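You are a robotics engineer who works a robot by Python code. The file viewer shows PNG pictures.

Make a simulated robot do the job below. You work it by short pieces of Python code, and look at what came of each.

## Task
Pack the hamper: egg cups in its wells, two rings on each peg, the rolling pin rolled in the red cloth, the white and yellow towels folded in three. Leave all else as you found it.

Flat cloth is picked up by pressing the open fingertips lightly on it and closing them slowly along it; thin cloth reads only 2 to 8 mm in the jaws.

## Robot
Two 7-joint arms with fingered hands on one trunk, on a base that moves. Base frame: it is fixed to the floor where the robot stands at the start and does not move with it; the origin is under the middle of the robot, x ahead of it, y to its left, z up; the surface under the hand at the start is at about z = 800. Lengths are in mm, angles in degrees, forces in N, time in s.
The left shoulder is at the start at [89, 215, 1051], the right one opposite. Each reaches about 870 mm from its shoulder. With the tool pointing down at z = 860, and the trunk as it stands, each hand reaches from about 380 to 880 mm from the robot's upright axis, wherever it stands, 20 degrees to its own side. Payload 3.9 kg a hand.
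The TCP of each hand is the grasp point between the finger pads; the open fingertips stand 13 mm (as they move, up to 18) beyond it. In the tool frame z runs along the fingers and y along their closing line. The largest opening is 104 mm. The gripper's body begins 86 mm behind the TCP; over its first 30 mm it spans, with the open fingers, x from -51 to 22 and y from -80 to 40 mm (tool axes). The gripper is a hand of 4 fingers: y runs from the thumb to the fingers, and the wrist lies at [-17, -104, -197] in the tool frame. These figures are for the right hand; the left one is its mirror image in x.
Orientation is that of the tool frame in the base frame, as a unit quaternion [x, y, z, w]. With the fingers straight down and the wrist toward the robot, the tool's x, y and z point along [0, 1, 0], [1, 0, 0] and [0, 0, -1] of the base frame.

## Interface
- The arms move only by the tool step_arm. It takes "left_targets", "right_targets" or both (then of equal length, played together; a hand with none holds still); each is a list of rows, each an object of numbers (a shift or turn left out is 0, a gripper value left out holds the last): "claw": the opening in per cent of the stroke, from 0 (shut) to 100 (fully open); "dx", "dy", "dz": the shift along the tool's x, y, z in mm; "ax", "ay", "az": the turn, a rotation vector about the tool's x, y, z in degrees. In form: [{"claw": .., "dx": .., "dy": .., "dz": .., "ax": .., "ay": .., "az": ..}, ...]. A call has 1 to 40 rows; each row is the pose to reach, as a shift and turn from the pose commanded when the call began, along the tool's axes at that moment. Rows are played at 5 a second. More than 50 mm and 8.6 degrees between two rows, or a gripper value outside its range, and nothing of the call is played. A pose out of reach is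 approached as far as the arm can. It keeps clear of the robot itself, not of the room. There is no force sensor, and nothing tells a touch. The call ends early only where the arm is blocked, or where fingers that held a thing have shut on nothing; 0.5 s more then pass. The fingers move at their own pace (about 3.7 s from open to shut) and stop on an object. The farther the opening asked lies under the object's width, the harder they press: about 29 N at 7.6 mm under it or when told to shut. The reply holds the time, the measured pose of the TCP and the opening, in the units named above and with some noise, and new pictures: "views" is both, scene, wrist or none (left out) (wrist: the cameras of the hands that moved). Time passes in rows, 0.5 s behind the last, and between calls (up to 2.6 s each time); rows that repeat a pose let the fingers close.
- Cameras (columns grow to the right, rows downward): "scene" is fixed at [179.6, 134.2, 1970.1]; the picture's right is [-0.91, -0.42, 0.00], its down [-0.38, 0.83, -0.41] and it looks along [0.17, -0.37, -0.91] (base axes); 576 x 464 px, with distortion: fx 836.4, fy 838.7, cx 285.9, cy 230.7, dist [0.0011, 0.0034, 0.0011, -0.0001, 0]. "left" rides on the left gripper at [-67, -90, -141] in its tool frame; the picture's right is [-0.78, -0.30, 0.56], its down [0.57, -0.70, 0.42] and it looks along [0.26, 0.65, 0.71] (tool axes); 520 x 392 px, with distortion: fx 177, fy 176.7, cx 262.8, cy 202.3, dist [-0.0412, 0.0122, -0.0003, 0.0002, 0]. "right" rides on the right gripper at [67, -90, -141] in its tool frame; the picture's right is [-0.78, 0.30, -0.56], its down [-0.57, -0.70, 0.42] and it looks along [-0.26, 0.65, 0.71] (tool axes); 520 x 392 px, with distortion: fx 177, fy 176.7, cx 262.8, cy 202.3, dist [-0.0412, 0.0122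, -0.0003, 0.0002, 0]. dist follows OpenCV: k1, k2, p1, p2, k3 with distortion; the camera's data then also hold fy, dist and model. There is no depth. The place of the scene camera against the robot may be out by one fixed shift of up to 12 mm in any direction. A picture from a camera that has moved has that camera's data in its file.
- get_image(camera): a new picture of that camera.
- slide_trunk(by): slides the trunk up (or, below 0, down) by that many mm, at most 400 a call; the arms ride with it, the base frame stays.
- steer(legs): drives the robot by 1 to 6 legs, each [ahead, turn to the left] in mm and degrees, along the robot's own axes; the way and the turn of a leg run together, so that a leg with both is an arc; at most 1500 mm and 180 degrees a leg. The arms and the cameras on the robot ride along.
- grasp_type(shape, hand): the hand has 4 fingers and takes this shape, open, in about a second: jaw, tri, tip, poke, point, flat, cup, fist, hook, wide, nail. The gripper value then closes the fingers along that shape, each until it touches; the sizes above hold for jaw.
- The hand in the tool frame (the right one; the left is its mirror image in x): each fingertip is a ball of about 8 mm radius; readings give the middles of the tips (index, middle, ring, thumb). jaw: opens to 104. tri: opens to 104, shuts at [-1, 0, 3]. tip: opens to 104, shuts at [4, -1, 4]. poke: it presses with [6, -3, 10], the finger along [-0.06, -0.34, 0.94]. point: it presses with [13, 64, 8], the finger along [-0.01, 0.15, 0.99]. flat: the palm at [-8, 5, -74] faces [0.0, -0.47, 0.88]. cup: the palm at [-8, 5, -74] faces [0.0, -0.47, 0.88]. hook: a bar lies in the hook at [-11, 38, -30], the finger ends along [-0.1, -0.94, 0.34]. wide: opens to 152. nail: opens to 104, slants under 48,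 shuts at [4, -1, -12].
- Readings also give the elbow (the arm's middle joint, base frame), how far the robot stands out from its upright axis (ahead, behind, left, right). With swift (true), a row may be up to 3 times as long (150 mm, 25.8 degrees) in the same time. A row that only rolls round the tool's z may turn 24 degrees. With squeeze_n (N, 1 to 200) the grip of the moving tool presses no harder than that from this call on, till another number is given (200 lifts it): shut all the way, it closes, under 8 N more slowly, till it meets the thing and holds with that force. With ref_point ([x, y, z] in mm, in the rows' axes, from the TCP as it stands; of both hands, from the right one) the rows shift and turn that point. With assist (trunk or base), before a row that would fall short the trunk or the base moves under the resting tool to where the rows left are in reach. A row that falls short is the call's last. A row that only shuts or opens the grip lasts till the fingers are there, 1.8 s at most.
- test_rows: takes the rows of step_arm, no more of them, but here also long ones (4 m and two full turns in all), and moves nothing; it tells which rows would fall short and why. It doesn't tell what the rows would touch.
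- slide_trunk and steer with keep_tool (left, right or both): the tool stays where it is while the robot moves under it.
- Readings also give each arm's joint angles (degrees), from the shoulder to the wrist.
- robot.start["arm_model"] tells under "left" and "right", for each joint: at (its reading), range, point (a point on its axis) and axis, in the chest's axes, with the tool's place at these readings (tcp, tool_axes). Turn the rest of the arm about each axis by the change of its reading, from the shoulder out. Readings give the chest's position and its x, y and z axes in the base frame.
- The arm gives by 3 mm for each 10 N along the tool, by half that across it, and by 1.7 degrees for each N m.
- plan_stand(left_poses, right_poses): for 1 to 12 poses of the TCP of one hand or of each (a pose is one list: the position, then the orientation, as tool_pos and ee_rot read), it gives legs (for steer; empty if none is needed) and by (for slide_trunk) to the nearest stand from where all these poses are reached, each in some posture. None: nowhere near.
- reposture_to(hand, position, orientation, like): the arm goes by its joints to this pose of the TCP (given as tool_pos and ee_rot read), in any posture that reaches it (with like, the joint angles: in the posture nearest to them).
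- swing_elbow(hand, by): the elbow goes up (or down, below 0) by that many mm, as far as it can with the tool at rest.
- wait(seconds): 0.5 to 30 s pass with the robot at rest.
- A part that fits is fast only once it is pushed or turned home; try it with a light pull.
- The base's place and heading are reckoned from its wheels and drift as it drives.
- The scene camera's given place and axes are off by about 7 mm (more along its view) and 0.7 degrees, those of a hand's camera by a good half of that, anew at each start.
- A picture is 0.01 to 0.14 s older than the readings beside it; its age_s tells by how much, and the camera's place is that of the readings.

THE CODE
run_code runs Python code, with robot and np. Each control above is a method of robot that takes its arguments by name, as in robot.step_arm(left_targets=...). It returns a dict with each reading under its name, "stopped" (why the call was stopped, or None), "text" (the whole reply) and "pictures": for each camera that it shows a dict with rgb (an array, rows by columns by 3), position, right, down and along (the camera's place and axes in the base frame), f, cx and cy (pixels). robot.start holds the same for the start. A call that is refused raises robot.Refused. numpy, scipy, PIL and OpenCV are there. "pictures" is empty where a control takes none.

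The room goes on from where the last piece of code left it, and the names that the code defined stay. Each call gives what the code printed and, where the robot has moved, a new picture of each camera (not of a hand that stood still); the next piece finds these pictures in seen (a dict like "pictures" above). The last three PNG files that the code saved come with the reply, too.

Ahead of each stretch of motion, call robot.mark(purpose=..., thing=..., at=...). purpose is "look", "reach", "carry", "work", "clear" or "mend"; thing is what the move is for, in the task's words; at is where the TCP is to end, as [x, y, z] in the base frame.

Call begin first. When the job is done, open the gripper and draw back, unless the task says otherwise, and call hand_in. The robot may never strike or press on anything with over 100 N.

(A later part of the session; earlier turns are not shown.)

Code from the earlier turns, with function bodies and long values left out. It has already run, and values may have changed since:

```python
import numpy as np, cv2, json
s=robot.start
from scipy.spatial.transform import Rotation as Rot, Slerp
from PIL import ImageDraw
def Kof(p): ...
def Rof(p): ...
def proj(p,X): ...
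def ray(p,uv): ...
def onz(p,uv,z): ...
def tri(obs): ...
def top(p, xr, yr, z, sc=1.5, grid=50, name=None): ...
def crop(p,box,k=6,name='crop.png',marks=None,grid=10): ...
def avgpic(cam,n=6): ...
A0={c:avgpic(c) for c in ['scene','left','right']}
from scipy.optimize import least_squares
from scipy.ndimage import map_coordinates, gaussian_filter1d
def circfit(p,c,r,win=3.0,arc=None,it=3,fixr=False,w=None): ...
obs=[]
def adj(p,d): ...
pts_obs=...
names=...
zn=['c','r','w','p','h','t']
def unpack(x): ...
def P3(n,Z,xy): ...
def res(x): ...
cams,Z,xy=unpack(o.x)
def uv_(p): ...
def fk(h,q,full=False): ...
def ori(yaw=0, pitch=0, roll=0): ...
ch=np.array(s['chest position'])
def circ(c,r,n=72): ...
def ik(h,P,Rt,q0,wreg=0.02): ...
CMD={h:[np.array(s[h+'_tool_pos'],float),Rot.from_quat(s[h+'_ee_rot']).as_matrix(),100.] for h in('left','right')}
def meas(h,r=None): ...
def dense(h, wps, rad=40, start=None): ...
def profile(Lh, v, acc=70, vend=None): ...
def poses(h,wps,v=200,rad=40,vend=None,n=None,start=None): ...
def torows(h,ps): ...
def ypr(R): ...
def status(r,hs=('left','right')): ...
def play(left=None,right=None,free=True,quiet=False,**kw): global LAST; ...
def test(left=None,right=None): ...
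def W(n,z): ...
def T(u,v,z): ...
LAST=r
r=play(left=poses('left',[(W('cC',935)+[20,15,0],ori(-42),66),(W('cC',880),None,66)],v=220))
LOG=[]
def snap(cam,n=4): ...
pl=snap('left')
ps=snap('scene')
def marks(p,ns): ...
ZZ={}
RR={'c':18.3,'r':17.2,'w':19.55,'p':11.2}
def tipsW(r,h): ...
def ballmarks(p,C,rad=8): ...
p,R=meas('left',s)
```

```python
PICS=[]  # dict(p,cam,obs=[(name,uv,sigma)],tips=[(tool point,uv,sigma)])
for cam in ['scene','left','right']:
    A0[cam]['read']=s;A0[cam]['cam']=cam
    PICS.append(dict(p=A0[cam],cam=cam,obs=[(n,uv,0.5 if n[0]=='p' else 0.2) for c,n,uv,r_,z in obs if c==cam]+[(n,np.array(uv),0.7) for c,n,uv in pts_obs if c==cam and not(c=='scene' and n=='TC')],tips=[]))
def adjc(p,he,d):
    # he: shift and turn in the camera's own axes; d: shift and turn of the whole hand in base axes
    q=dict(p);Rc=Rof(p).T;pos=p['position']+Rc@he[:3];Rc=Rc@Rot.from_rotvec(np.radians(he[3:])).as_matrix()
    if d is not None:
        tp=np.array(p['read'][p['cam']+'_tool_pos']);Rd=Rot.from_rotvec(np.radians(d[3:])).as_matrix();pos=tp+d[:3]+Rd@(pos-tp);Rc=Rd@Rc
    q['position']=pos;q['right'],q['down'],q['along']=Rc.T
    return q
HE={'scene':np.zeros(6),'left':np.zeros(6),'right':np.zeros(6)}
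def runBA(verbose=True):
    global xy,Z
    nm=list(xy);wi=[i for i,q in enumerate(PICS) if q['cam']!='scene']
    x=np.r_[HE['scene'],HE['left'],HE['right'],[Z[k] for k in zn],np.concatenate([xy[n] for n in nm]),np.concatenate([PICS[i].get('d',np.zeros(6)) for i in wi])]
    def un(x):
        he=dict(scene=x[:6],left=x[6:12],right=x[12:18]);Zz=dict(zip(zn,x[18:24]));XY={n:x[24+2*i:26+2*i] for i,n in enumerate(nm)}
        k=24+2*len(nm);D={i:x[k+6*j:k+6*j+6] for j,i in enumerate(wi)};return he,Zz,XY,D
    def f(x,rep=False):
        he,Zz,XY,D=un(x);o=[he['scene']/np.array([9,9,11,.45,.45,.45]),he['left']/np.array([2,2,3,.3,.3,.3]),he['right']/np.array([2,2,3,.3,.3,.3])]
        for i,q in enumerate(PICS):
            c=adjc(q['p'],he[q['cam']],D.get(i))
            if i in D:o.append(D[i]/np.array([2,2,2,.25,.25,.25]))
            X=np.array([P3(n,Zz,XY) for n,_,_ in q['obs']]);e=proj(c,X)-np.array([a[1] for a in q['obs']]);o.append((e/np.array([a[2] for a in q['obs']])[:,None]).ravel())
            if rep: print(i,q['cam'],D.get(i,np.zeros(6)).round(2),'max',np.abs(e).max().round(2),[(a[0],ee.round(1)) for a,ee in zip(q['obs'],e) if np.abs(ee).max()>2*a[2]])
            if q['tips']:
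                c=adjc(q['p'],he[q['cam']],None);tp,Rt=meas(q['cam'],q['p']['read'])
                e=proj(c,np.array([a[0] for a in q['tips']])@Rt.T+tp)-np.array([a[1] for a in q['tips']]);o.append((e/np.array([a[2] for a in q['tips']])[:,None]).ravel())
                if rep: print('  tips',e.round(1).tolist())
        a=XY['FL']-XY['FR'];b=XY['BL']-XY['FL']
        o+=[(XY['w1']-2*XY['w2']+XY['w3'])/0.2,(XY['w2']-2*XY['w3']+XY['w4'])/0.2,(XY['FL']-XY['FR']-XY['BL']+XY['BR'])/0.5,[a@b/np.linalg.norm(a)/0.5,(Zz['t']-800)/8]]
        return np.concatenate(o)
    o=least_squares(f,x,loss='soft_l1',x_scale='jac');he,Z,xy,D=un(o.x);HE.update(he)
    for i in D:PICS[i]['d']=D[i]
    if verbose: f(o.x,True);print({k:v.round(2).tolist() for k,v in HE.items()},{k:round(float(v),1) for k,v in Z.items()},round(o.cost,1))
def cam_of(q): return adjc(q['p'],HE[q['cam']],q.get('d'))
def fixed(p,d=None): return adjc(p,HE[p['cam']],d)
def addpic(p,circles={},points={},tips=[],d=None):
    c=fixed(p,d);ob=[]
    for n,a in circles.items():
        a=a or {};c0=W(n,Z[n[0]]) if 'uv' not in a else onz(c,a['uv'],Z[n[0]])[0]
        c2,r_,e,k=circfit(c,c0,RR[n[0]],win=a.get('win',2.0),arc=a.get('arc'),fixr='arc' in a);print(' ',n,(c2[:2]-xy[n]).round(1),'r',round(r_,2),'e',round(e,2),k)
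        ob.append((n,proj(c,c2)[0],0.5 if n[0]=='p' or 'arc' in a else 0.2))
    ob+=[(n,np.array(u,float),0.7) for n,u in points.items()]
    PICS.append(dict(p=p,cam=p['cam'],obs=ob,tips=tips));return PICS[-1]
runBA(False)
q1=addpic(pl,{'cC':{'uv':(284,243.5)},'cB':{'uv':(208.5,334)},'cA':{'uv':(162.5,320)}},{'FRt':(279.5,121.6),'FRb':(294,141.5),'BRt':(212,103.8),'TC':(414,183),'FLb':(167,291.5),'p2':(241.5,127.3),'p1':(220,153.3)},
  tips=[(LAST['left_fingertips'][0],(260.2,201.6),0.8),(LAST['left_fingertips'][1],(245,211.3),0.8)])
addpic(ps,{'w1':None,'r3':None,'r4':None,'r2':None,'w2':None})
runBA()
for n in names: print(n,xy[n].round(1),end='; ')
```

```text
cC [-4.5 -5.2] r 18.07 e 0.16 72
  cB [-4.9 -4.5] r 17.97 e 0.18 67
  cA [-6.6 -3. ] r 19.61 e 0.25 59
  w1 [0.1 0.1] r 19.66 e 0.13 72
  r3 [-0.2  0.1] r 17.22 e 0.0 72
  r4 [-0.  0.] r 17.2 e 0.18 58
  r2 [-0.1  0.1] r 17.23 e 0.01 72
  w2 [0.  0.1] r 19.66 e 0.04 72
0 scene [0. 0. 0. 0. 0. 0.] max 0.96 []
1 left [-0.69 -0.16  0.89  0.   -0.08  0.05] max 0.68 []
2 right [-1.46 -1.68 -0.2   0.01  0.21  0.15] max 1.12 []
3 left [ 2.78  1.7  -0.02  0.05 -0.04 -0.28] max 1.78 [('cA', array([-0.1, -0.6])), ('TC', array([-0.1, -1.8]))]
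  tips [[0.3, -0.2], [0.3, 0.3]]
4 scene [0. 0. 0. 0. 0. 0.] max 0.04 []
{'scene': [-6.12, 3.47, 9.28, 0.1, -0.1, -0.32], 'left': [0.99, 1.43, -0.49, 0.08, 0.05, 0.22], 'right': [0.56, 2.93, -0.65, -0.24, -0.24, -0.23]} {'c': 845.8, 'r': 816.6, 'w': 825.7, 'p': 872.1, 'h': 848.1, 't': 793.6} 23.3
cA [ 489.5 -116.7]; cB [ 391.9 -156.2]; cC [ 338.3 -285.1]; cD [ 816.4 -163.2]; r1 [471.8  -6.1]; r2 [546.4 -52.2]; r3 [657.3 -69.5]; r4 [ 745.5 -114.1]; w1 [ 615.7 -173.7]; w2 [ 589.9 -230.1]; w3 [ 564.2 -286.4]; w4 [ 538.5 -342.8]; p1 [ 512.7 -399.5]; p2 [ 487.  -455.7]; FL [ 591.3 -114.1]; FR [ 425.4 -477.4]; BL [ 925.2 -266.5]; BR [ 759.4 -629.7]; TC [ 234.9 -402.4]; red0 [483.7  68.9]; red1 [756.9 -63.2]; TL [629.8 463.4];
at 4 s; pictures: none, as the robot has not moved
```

```python
d=q1['d'];g=W('cC',Z['c']-6.5)-d[:3];print(g)
robot.mark(purpose='reach',thing='egg cup',at=g.tolist())
ps_=poses('left',[(g+[0,0,20],None,62),(g,None,60)],v=110,vend=60)
ps_+=[(g,ps_[-1][1],60),(g,ps_[-1][1],0)]
r=play(left=ps_,squeeze_n=10);print(r['left_fingertips'])
pl=snap('left');c=fixed(pl,d)
crop(c,(200,160,330,300),8,'c1.png',marks=marks(c,['cC'])+ballmarks(c,tipsW(r,'left')+d[:3]))
print(circfit(c,W('cC',Z['c']),18.2,win=2,arc=(-130,110)))
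```

```text
[ 335.53479396 -286.83018824  839.34606931]
left t 6.7 pos [ 335.3 -287.7  841.2] ypr [-42.2   0.3  -0.2] err [-0.2 -0.9  1.9] [-0.3 -0.  -0.2] open 34.7 q [105, 8, -77, 90, -113, 67, -111] elbow [359, 120, 1103]
[[-8.1, 24.9, 3.7], [11.4, 22.5, 4.2], [30.5, -6.7, -58.4], [0.2, -29.3, 2.6]]
(array([ 335.6098419 , -284.13658113,  845.82883064]), np.float64(18.4668772396504), 0.6754815226915447, 29)
at 7 s; pictures: scene, left, c1.png
```

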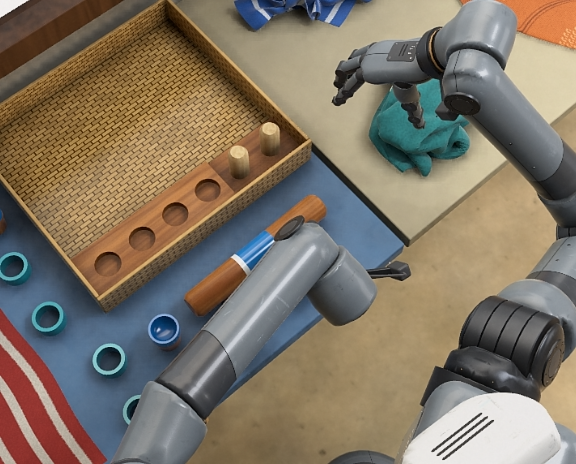

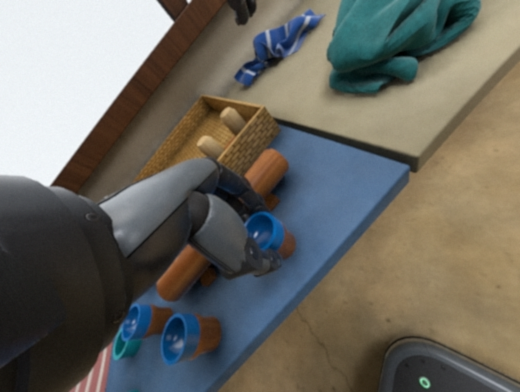

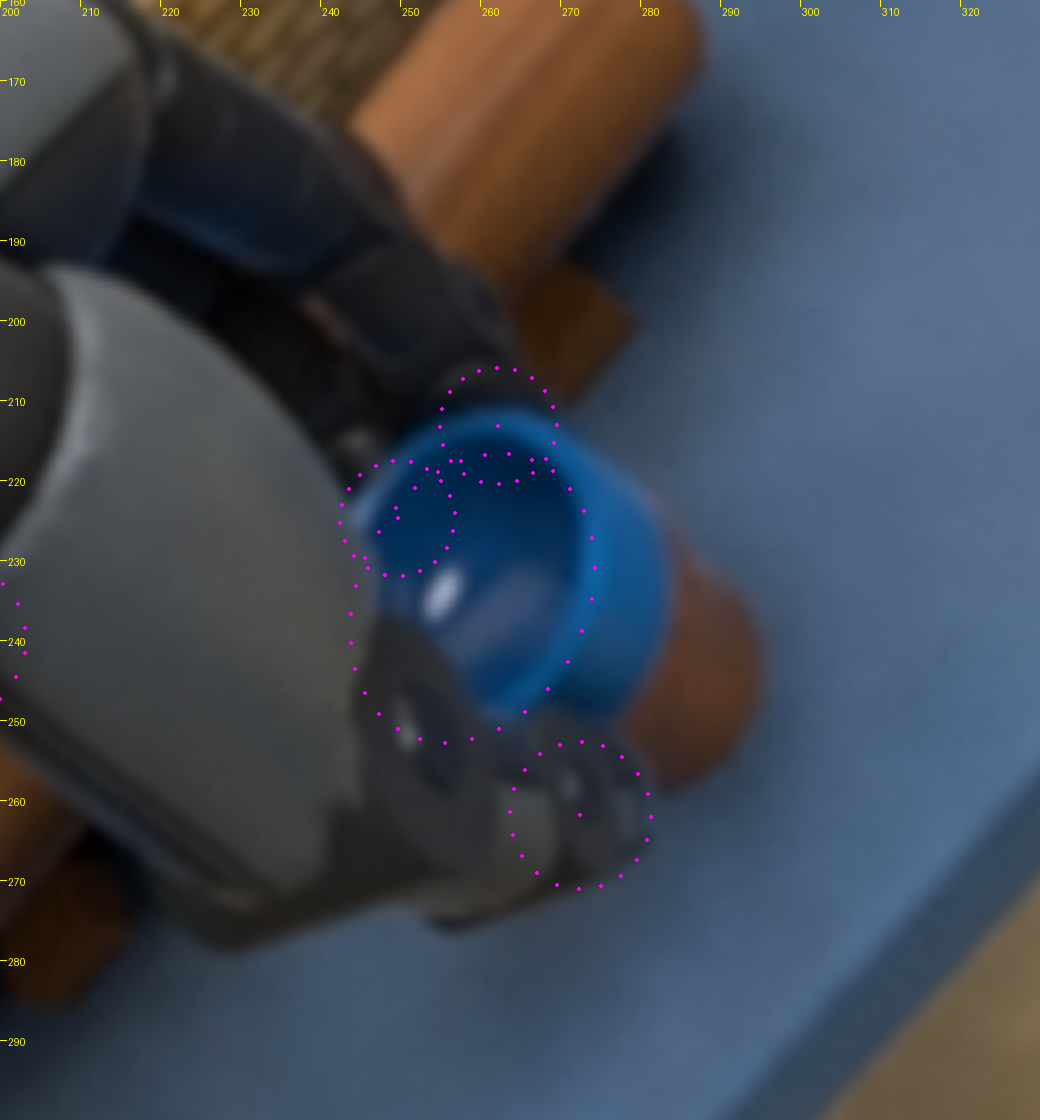

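```python
def frame(ax):
    ax=ax/np.linalg.norm(ax);a=np.cross([0,1.,0],ax);a/=np.linalg.norm(a);return np.array([a,np.cross(ax,a),ax]).T
def edgepts(p,c,R,h,r,arc,win=2.5,step=6,w=None):
    # edge pixels near the circle of radius r at height h on the body (c,R); search along the picture's normal
    th=np.radians(np.arange(arc[0],arc[1]+.1,step));f=lambda t:proj(p,c+np.c_[r*np.cos(t),r*np.sin(t),np.full(len(t),h)]@R.T)
    a=f(th);t=f(th+0.01)-a;t/=np.linalg.norm(t,axis=1,keepdims=True);n=np.c_[t[:,1],-t[:,0]]
    cc=proj(p,c+R@np.array([0,0,h]))[0];n*=np.sign(np.sum(n*(a-cc),1))[:,None]
    ds=np.arange(-win-1,win+1.01,0.1);Q=a[:,None]+n[:,None]*ds[None,:,None];img=p['rgb'].astype(float)
    pr=np.stack([map_coordinates(img[...,k],[Q[...,1],Q[...,0]],order=3,mode='nearest') for k in range(3)],-1)
    g=gaussian_filter1d(pr,4,axis=1,order=1);g=np.linalg.norm(g,axis=2) if w is None else g@np.array(w,float)
    g=g[:,10:-10];j=g.argmax(1);ok=(j>0)&(j<g.shape[1]-1)
    return (a+n*ds[10:-10][j][:,None])[ok]
def circres(p,c,R,h,r,E):
    d=ray(p,E);o=c+R[:,2]*h;t=((o-p['position'])@R[:,2])/(d@R[:,2]);X=p['position']+d*t[:,None]-o
    Y=o+X/np.linalg.norm(X,axis=1,keepdims=True)*r
    tt=np.cross(R[:,2],X);tt/=np.linalg.norm(tt,axis=1,keepdims=True)
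    a=proj(p,Y);b=proj(p,Y+0.1*tt)-a;b/=np.linalg.norm(b,axis=1,keepdims=True);e=E-a
    return e[:,0]*b[:,1]-e[:,1]*b[:,0]
def viewaz(p,c): 
    d=p['position']-c;return np.degrees(np.arctan2(d[1],d[0]))
# calibrate the cup's circles on the standing cups
H0=Z['c']-Z['t']
for nm_,h,r_,w in [('band',H0-16.5,21,(1,0,-1)),('foot',0.5,17,(0,0.3,1))]:
    Es=[]
    for q,n in [(q1,'cC'),(q1,'cB'),(q1,'cA'),(PICS[2],'cC'),(PICS[0],'cC'),(PICS[0],'cB'),(PICS[0],'cA')]:
        c=cam_of(q);b=W(n,Z['t']);az=viewaz(c,b);Es.append((c,b,edgepts(c,b,np.eye(3),h,r_,(az-65,az+65),w=w)))
    o=least_squares(lambda x:np.concatenate([circres(c,b,np.eye(3),x[0],x[1],E) for c,b,E in Es]),[h,r_],loss='soft_l1',f_scale=0.3)
    print(nm_,o.x.round(2),np.median(np.abs(o.fun)),[len(e[2]) for e in Es])
print(H0,viewaz(fixed(pl,d),W('cC',800)))
```

```text
band [36.03 20.84] 0.16237684407444725 [19, 22, 22, 22, 22, 22, 22]
foot [ 3.21 18.35] 0.20515535741746155 [22, 22, 20, 22, 22, 22, 22]
52.26157609780557 173.3752524094962
at 7 s; pictures: none, as the robot has not moved
```

```python
CUP=[(H0,18.2,None),(36.03,20.84,(1,0,-1)),(3.21,18.35,(0,0.3,1))]
def fitbody(c,b0,model,arcs,ax0=(0,0,1),zsig=0.5,tsig=3,win=3,draw=None,box=None,extra=None):
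    x=np.r_[b0,np.degrees(ax0[0]/ax0[2]),np.degrees(ax0[1]/ax0[2])];xp=x.copy()
    Rf=lambda x:frame(np.array([np.radians(x[3]),np.radians(x[4]),1]))
    for it,wn in enumerate([win,2,1.5]):
        Es=[(h,r_,edgepts(c,x[:3],Rf(x),h,r_,a,win=wn,w=w,step=4)) for (h,r_,w),aa in zip(model,arcs) for a in aa]
        f=lambda y:np.concatenate([circres(c,y[:3],Rf(y),h,r_,E)/0.35 for h,r_,E in Es if len(E)]+[[(y[2]-xp[2])/zsig*2],(y[3:]-xp[3:])/tsig*2])
        o=least_squares(f,x,loss='soft_l1');x=o.x
    sd=np.sqrt(np.diag(np.linalg.inv(o.jac.T@o.jac)))*2
    print('base',x[:3].round(1),'tilt',x[3:].round(1),'sd',sd.round(1),'med',round(np.median(np.abs(o.fun))*.35,2),[len(e[2]) for e in Es])
    if draw:
        mk=[]
        for h,r_,w in model: mk+=list(proj(c,x[:3]+circ([0,0,h],r_,36)@Rf(x).T))
        if extra is not None: mk+=list(extra)
        I=crop(c,box,8,None,marks=mk);dd=ImageDraw.Draw(I)
        for e in Es:
            for u,v in e[2]: a,b=(u-box[0])*8,(v-box[1])*8;dd.ellipse([a-1,b-1,a+1,b+1],fill=(0,255,0))
        I.save(draw)
    return x[:3],Rf(x)[:,2]
CUP[0]=(H0,18.2,(1,1,1))
q2=addpic(pl,{'cB':{'uv':(175,338.5)}},{},d=d)
print(proj(c,P3('TC',Z,xy)),proj(c,P3('FRt',Z,xy)),proj(c,P3('BRt',Z,xy)))
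b,ax=fitbody(c,W('cC',Z['t'])+[-1,-2,0],CUP,[[(170,370)],[(170,245)],[(150,250)]],draw='c1.png',box=(220,190,320,280),win=3.5)
print(b-W('cC',Z['t']))
crop(c,(110,80,430,380),4,'c2.png',marks=marks(c,['cB','cA','p1','p2','r2'])+list(proj(c,[P3(n,Z,xy) for n in('TC','FRt','BRt','FRb')])))
```

```text
cB [-1.3 -0.4] r 19.67 e 0.3 58
[[404.56442257 242.70688198]] [[311.49533832 139.81756061]] [[166.57533265  -4.61006176]]
base [ 337.6 -289.   793.6] tilt [1.  4.4] sd [0.5 0.8 0.5 0.6 1. ] med 0.1 [51, 15, 19]
[-0.74155226 -3.87329159  0.00902188]
at 7 s; pictures: c1.png, c2.png
```

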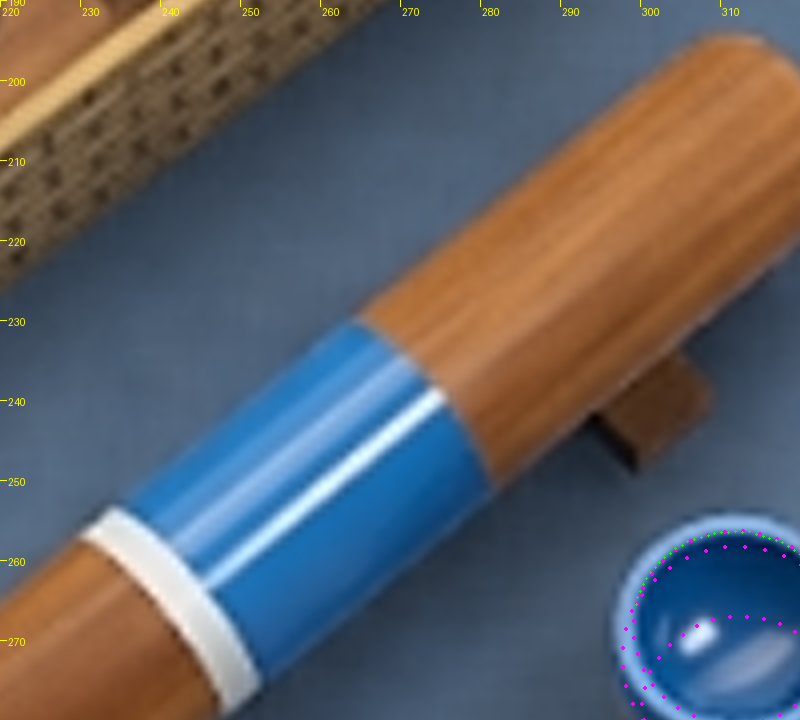

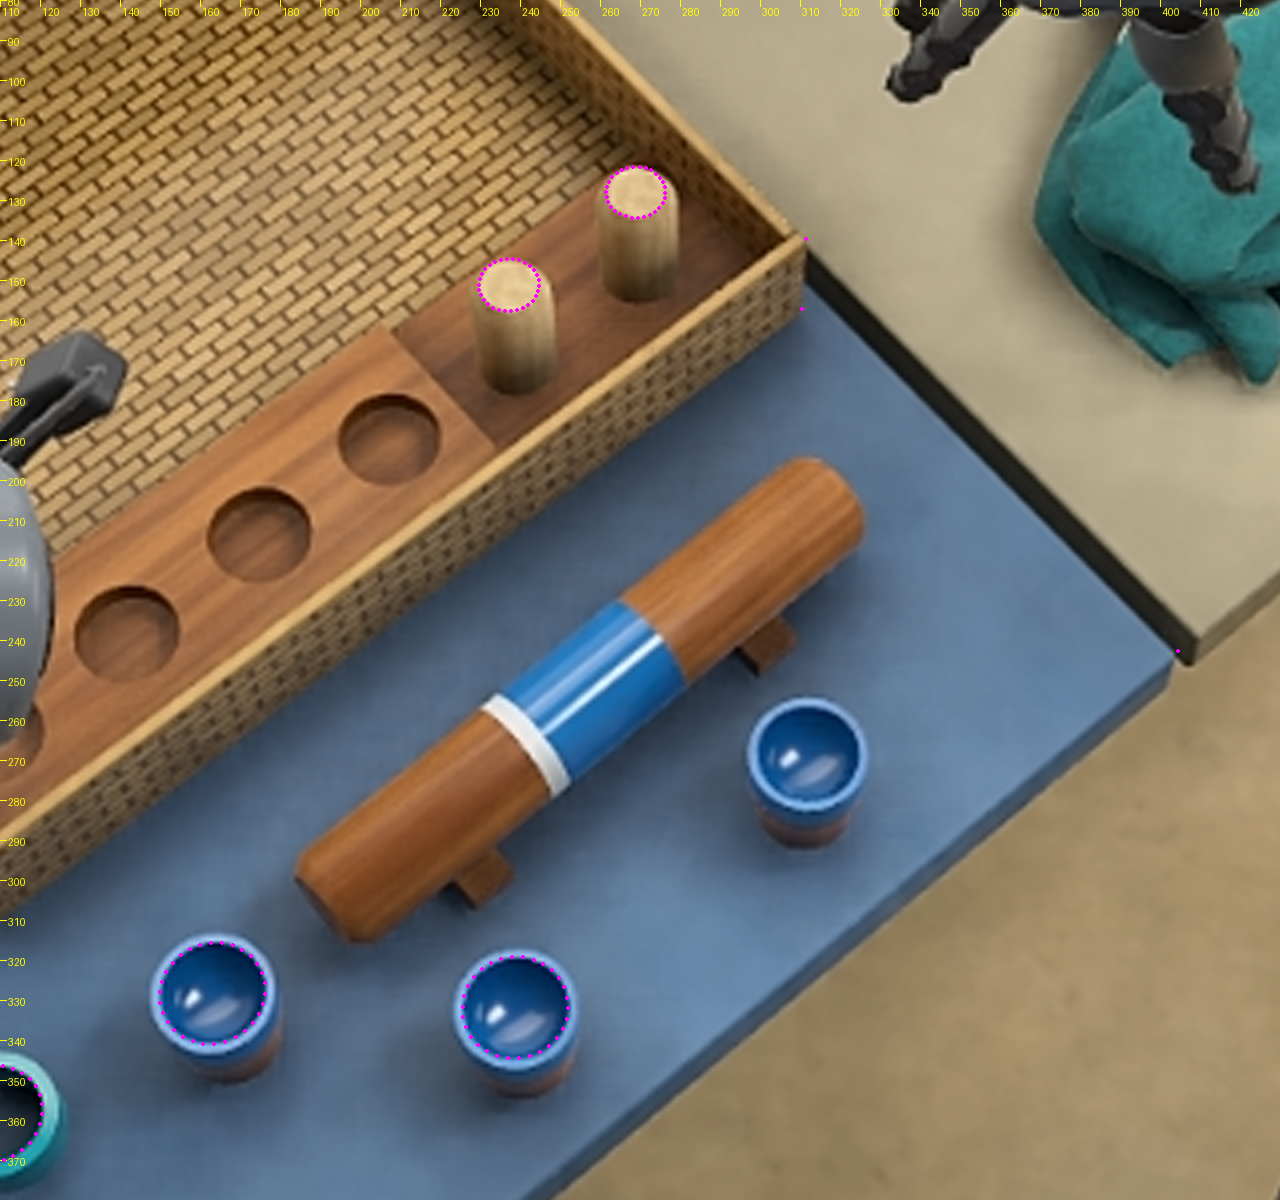

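```python
PICS.pop()
WW={'c':(1,1,1),'r':(1,1,1),'w':(1,1,1),'p':(-1,-1,-1)}
def addpic(p,circles={},points={},tips=[],d=None):
    c=fixed(p,d);ob=[]
    for n,a in circles.items():
        a=a or {};c0=W(n,Z[n[0]]) if 'uv' not in a else onz(c,a['uv'],Z[n[0]])[0]
        c2,r_,e,k=circfit(c,c0,RR[n[0]],win=a.get('win',2.5),arc=a.get('arc'),fixr='arc' in a,w=WW[n[0]]);print(' ',n,(c2[:2]-xy[n]).round(1),'r',round(r_,2),'e',round(e,2),k)
        ob.append((n,proj(c,c2)[0],0.5 if n[0]=='p' or 'arc' in a else 0.2))
    ob+=[(n,np.array(u,float),0.7) for n,u in points.items()]
    PICS.append(dict(p=p,cam=p['cam'],obs=ob,tips=tips,d=np.zeros(6) if d is None else np.array(d)));
    if p['cam']=='scene': PICS[-1].pop('d')
    return PICS[-1]
cl=fixed(pl,q1['d'])
crop(cl,(110,80,430,380),4,'c2.png',marks=marks(cl,['cB','cA','p1','p2','r2'])+list(proj(cl,[P3(n,Z,xy) for n in('TC','FRt','BRt','FRb')])))
b,ax=fitbody(cl,W('cC',Z['t'])+[-1,-2,0],CUP,[[(170,370)],[(170,245)],[(150,250)]],draw='c1.png',box=(220,190,320,280),win=3.5)
print(b-W('cC',Z['t']))
```

```text
base [ 340.5 -286.6  793.7] tilt [ 0.5 -1. ] sd [0.4 0.5 0.6 0.4 0.6] med 0.12 [49, 19, 26]
[ 2.15541991 -1.46862494  0.16095035]
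at 7 s; pictures: c2.png, c1.png
```

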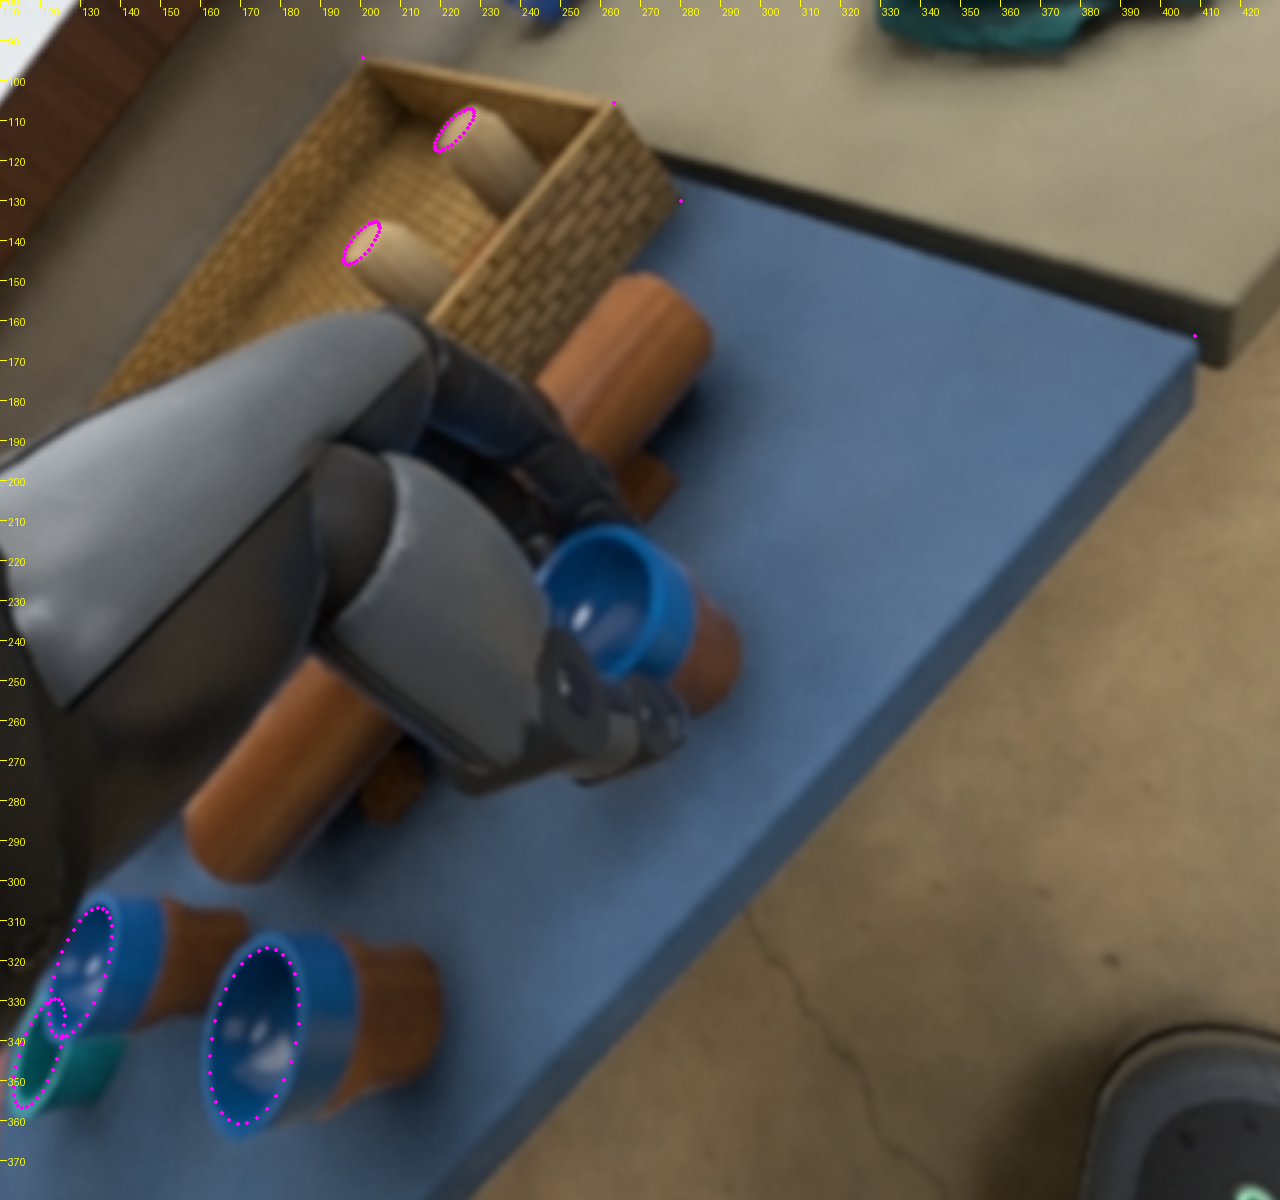

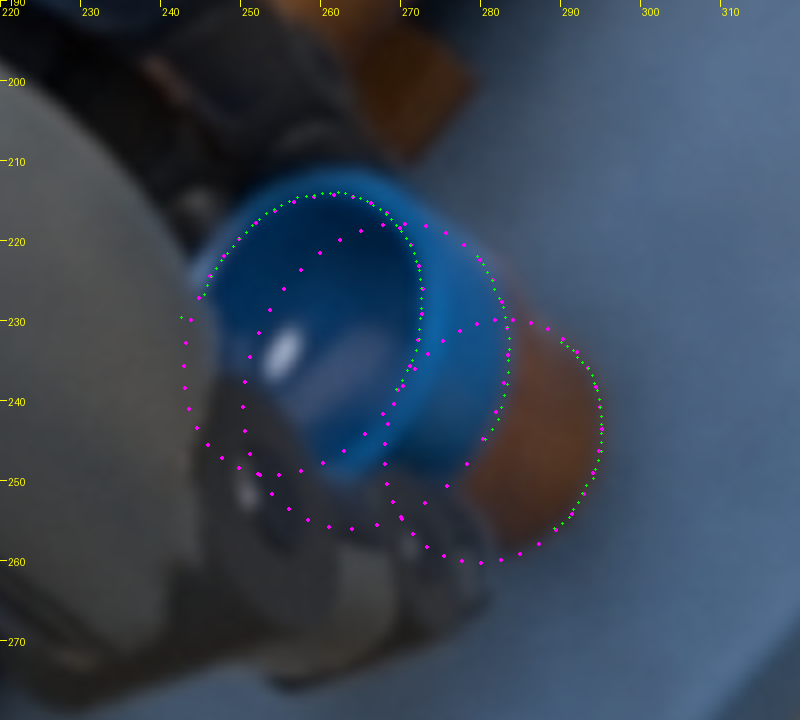

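```python
def inhand(h,b,d): 
    p,R=meas(h);return R.T@(b-p-d[:3])
off=inhand('left',b,q1['d']);print(off)
Rg=CMD['left'][1]
dw=np.array([1.0,1.0,0])
tgt=W('w3',Z['w']+7)-Rg@off-dw
robot.mark(purpose='carry',thing='egg cup',at=(tgt-[0,0,17]).tolist())
p0=CMD['left'][0]
r=play(left=poses('left',[(np.r_[p0[:2],925],),(np.r_[tgt[:2],925],),(tgt,)],v=200,rad=45,vend=80))
pl=snap('left');cl=fixed(pl,np.r_[dw,0,0,0])
p,R=meas('left');bb=p+dw+R@off
mk=[]
for h,r_,w in CUP: mk+=list(proj(cl,bb+circ([0,0,h],r_,36)))
crop(cl,(120,40,460,392),4,'c1.png',marks=mk+marks(cl,['w1','w2','w3','w4','p1','p2','cA','cB'])+list(proj(cl,[P3(n,Z,xy) for n in('TC','FRt','BRt','FRb','FLt')])))
```

```text
[ 1.36425541  1.95091377 47.45881761]
left t 9.3 pos [ 561.  -287.2  879.4] ypr [-42.2   0.   -0.3] err [ 0.2 -0.1 -0.8] [-0.1  0.2 -0.1] open 32.8 q [99, 4, -71, 46, -100, 58, -157] elbow [360, 111, 1069]
at 9 s; pictures: scene, left, c1.png
```

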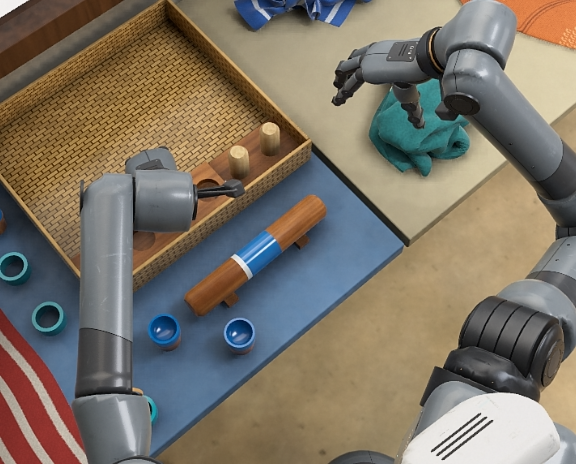

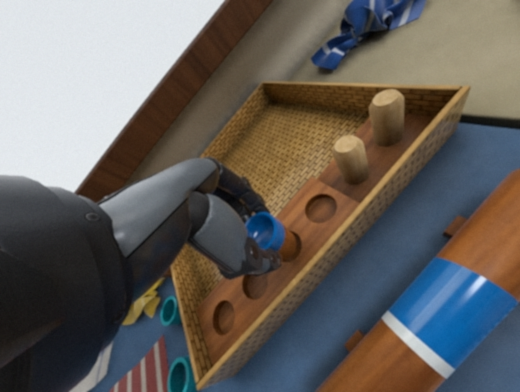

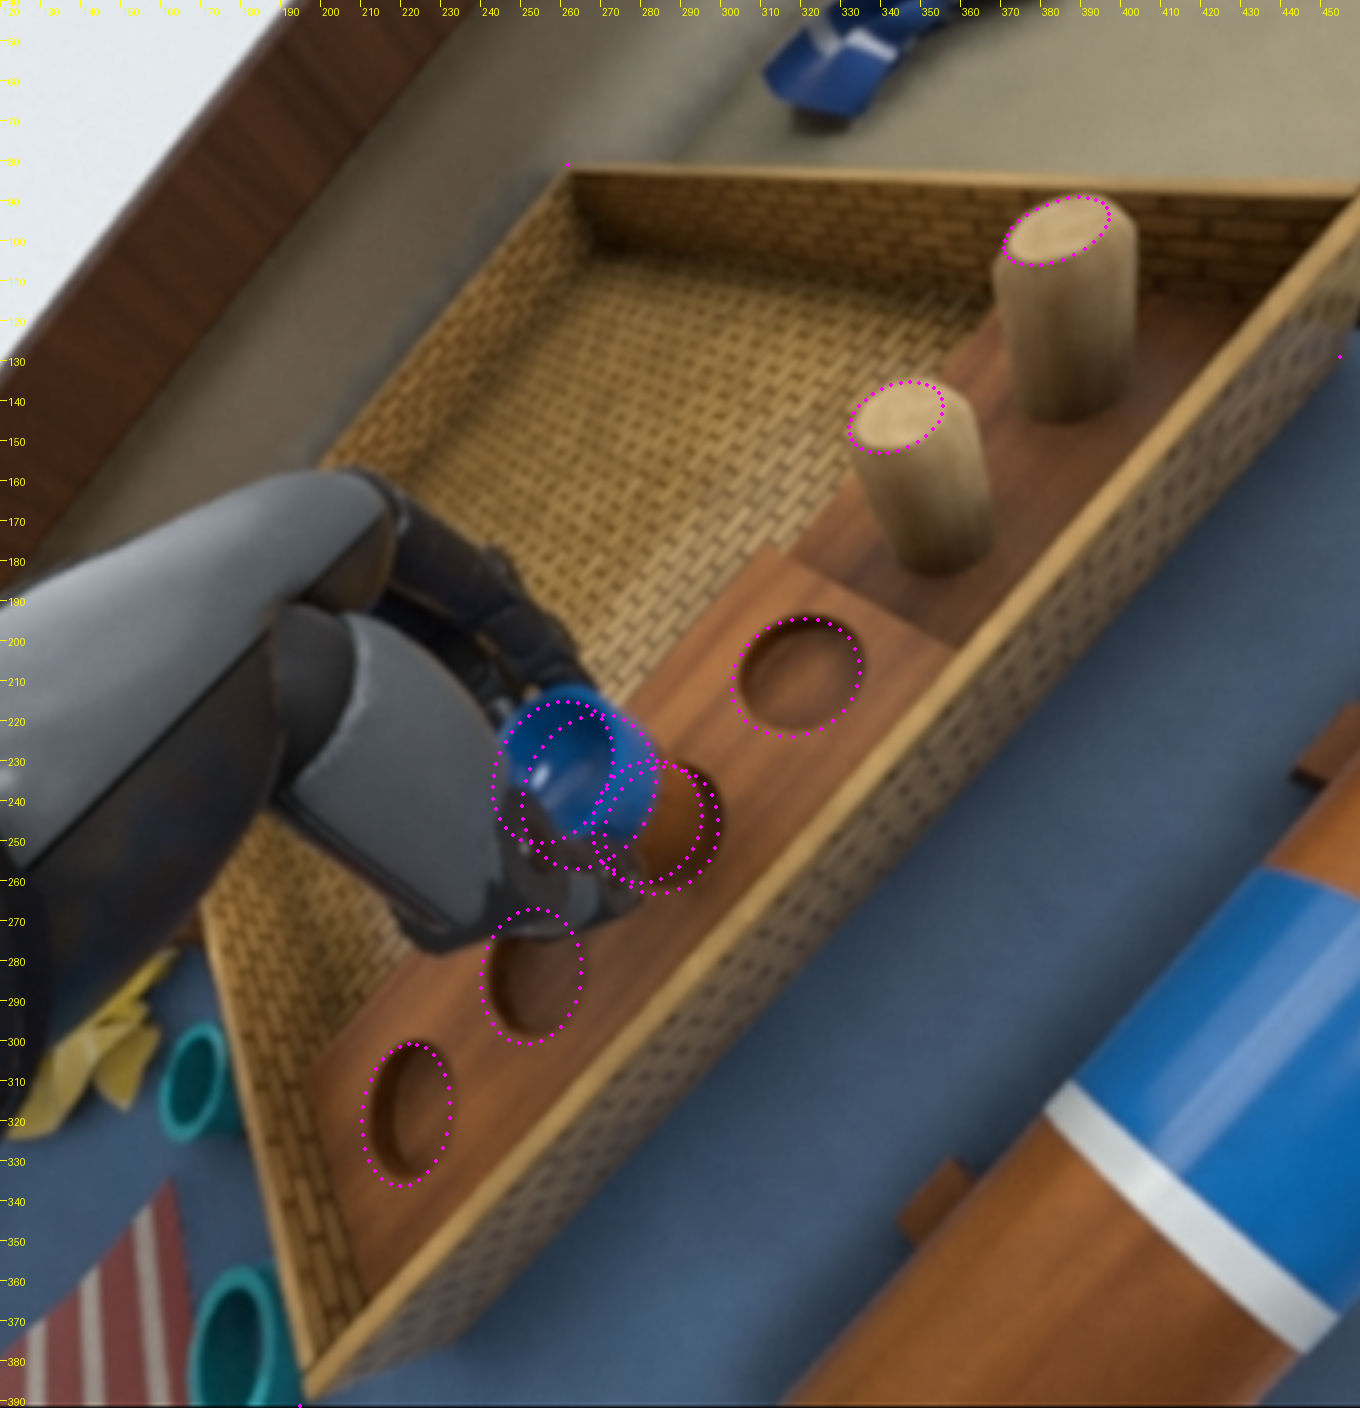

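```python
q3=addpic(pl,{'w4':None,'w1':None,'p1':None,'p2':None,'r4':{'uv':(168,310)}},{'FLt':(196.5,390),'BRt':(261.5,81.3)},d=np.r_[dw,0,0,0])
runBA()
cl=cam_of(q3);p,R=meas('left');bb=p+q3['d'][:3]+R@off;print(bb)
b,ax=fitbody(cl,bb,CUP,[[(170,370)],[(170,245)],[(150,250)]],draw='c1.png',box=(220,190,340,290),win=2,extra=marks(cl,['w3','w4']))
print(b-W('w3',Z['w']))
```

```text
w4 [-1.3 -1.9] r 19.31 e 0.08 72
  w1 [-1.9 -2.8] r 19.2 e 0.11 72
  p1 [-1.3 -1.3] r 11.07 e 0.11 70
  p2 [-0.6 -1.1] r 11.19 e 0.11 70
  r4 [-2.8 -3.2] r 16.56 e 0.11 72
0 scene [0. 0. 0. 0. 0. 0.] max 0.94 []
1 left [-1.26 -0.92  0.54 -0.04 -0.08  0.05] max 0.85 []
2 right [-1.83 -1.97 -0.12  0.01  0.19  0.14] max 1.28 []
3 left [ 1.77  0.69 -0.44  0.04 -0.05 -0.24] max 1.74 [('cA', array([-0.1, -0.7])), ('FRb', array([-0.6,  1.4])), ('TC', array([-0.1, -1.7]))]
  tips [[0.3, -0.3], [0.3, 0.2]]
4 scene [0. 0. 0. 0. 0. 0.] max 0.06 []
5 left [ 1.04  2.04  0.66  0.   -0.03 -0.05] max 0.61 []
{'scene': [-5.05, 3.82, 8.39, 0.13, -0.08, -0.26], 'left': [0.95, 1.76, -0.87, 0.15, 0.06, 0.25], 'right': [0.66, 4.14, -0.99, -0.26, -0.2, -0.22]} {'c': 845.3, 'r': 815.8, 'w': 825.3, 'p': 871.8, 'h': 848.0, 't': 793.1} 25.7
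[ 564.26601994 -285.62110764  832.60084002]
base [ 566.3 -284.1  832.6] tilt [-1.6 -2.8] sd [0.5 0.5 0.5 0.6 0.7] med 0.39 [48, 19, 26]
[2.87715643 3.42502045 7.33745766]
at 9 s; pictures: c1.png
```

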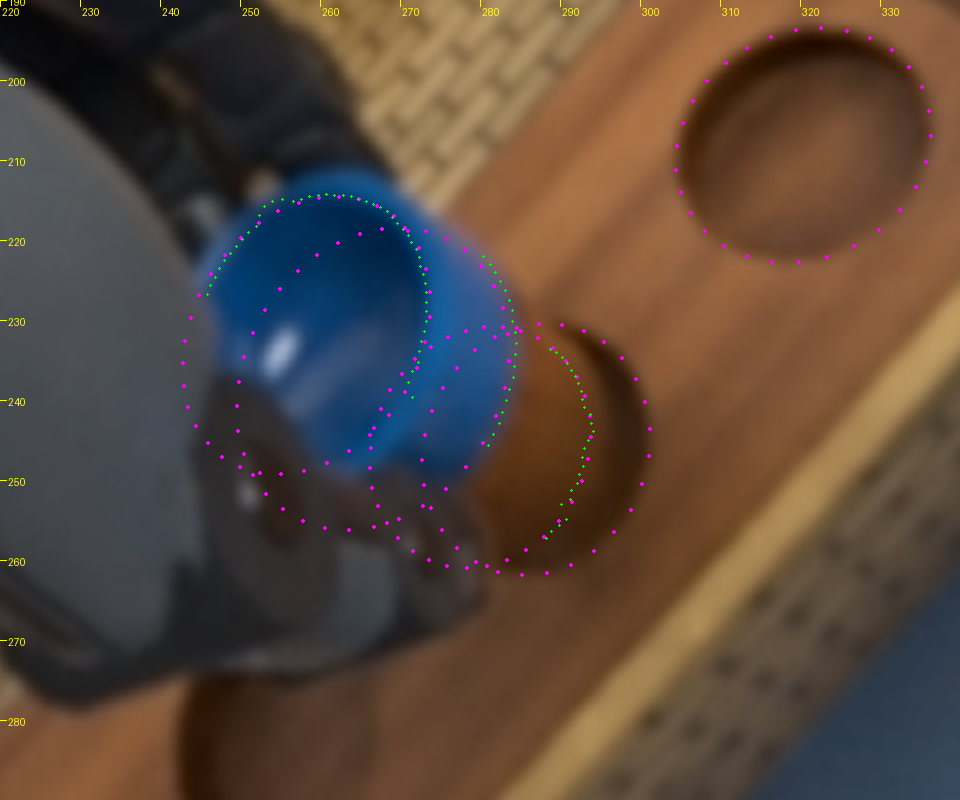

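```python
e=W('w3',Z['w']-10)-bb+[0.2,0.2,0.3];print(e)
p0=CMD['left'][0].copy()
robot.mark(purpose='carry',thing='egg cup',at=(p0+e).tolist())
r=play(left=poses('left',[(p0+[e[0],e[1],-3],),(p0+e,)],v=30,rad=2),free=False)
pl=snap('left');cl=fixed(pl,q3['d']);p,R=meas('left');bb=p+q3['d'][:3]+R@off;print(bb)
mk=[]
for h,r_,w in CUP: mk+=list(proj(cl,bb+circ([0,0,h],r_,36)))
crop(cl,(220,170,350,290),8,'c1.png',marks=mk+marks(cl,['w3','w4']))
```

```text
[ -0.68043486  -1.74923434 -17.00694475]
left t 10.5 pos [ 560.4 -288.9  863.1] ypr [-42.2   0.1  -0.4] err [ 0.2 -0.   0.3] [-0.2  0.2 -0.1] open 32.8 q [98, 3, -72, 46, -101, 57, -156] elbow [361, 110, 1062]
[ 563.61767457 -287.44638602  816.29998605]
at 11 s; pictures: scene, left, c1.png
```

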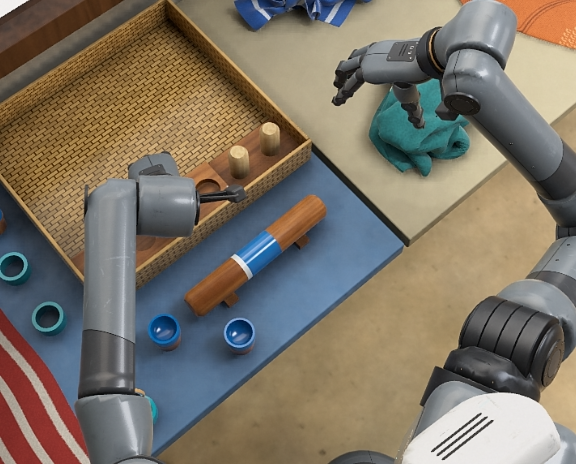

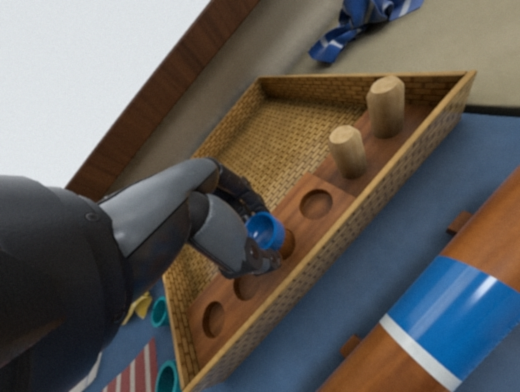

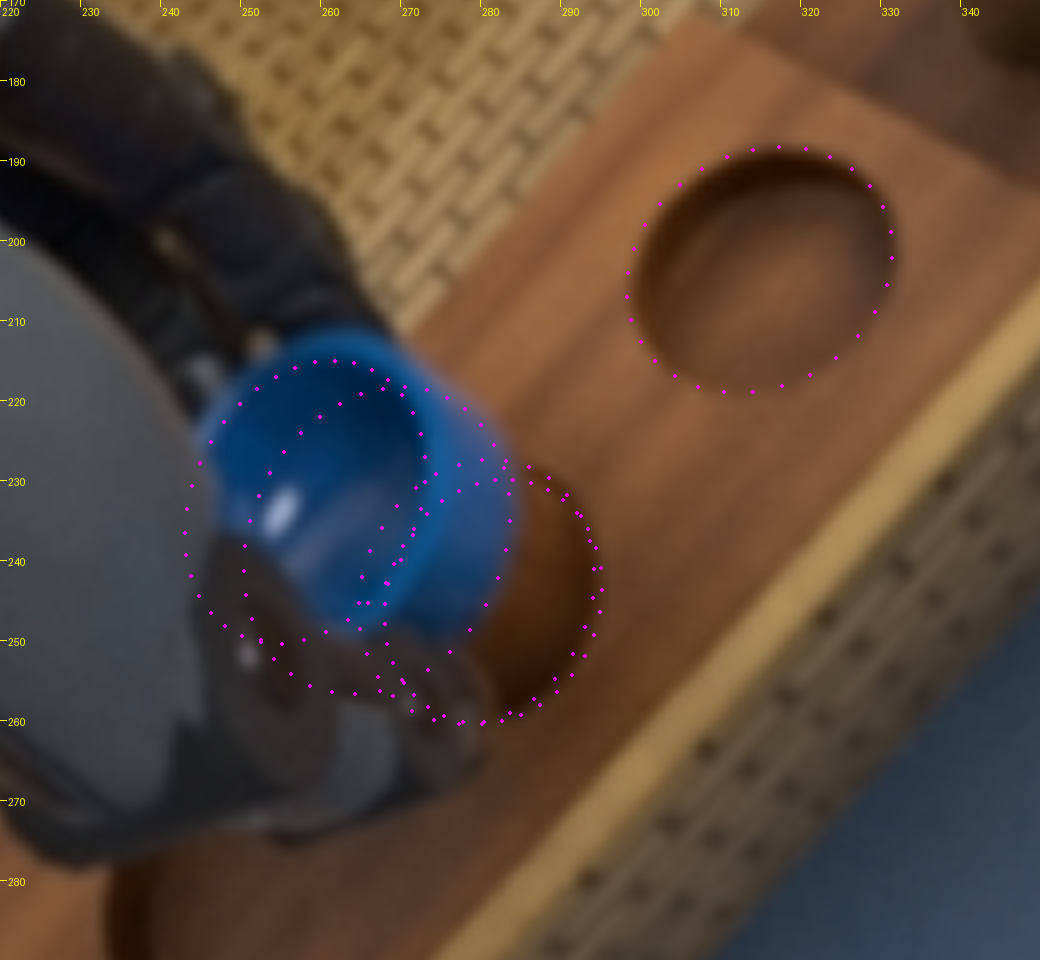

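```python
def hold(h,claw=None,n=1,start=None):
    p,R,c=start or CMD[h];return [(p.copy(),R.copy(),c if claw is None else claw)]*n
def chain(h,*steps):
    # each step: ('go',wps,kw) or ('claw',value,n)
    o=[];st=CMD[h]
    for sp in steps:
        o+= poses(h,sp[1],start=st,**(sp[2] if len(sp)>2 else {})) if sp[0]=='go' else hold(h,sp[1],sp[2] if len(sp)>2 else 1,start=st)
        st=o[-1]
    return o
def up(h,z): return np.r_[CMD[h][0][:2],z]
robot.mark(purpose='clear',thing='egg cup',at=up('left',915).tolist())
play(left=hold('left',58),free=False,quiet=True)
dB=np.array([1.5,0.8,-0.3]);g=W('cB',Z['c']-7)-dB
robot.mark(purpose='reach',thing='egg cup',at=g.tolist())
r=play(left=chain('left',('go',[(up('left',925),None,62),(np.r_[g[:2],915],ori(-38),64),(g,None,60)],dict(v=210,rad=40,vend=60)),('claw',60),('claw',0)),squeeze_n=10)
print(r['left_fingertips'])
pl=snap('left');cl=fixed(pl,np.r_[dB,0,0,0])
crop(cl,(110,60,460,392),4,'c2.png',marks=marks(cl,['cA','p1','p2','r2','r1'])+list(proj(cl,[P3(n,Z,xy) for n in('TC','FRt','BRt','FRb')])))
b,ax=fitbody(cl,W('cB',Z['t'])+[2,-1,0],CUP,[[(170,370)],[(170,245)],[(150,250)]],draw='c1.png',box=(220,190,320,280),win=3.5)
off=inhand('left',b,dB);print(off)
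```

```text
left t 16.5 pos [ 388.7 -157.7  838.8] ypr [-38.    0.   -0.3] err [-0.7  0.1  0.2] [-0.2  0.2 -0. ] open 33.9 q [96, 33, -76, 110, -115, 67, -114] elbow [375, 254, 1092]
[[-8.7, 24.0, 3.5], [12.2, 22.6, 4.5], [30.0, -6.5, -59.1], [-0.3, -29.1, 3.2]]
base [ 394.  -157.5  793.2] tilt [ 0.  -0.9] sd [0.4 0.5 0.5 0.5 0.7] med 0.19 [48, 19, 26]
[ 2.10085528  3.3307154  45.33659126]
at 17 s; pictures: scene, left, c2.png, c1.png
```

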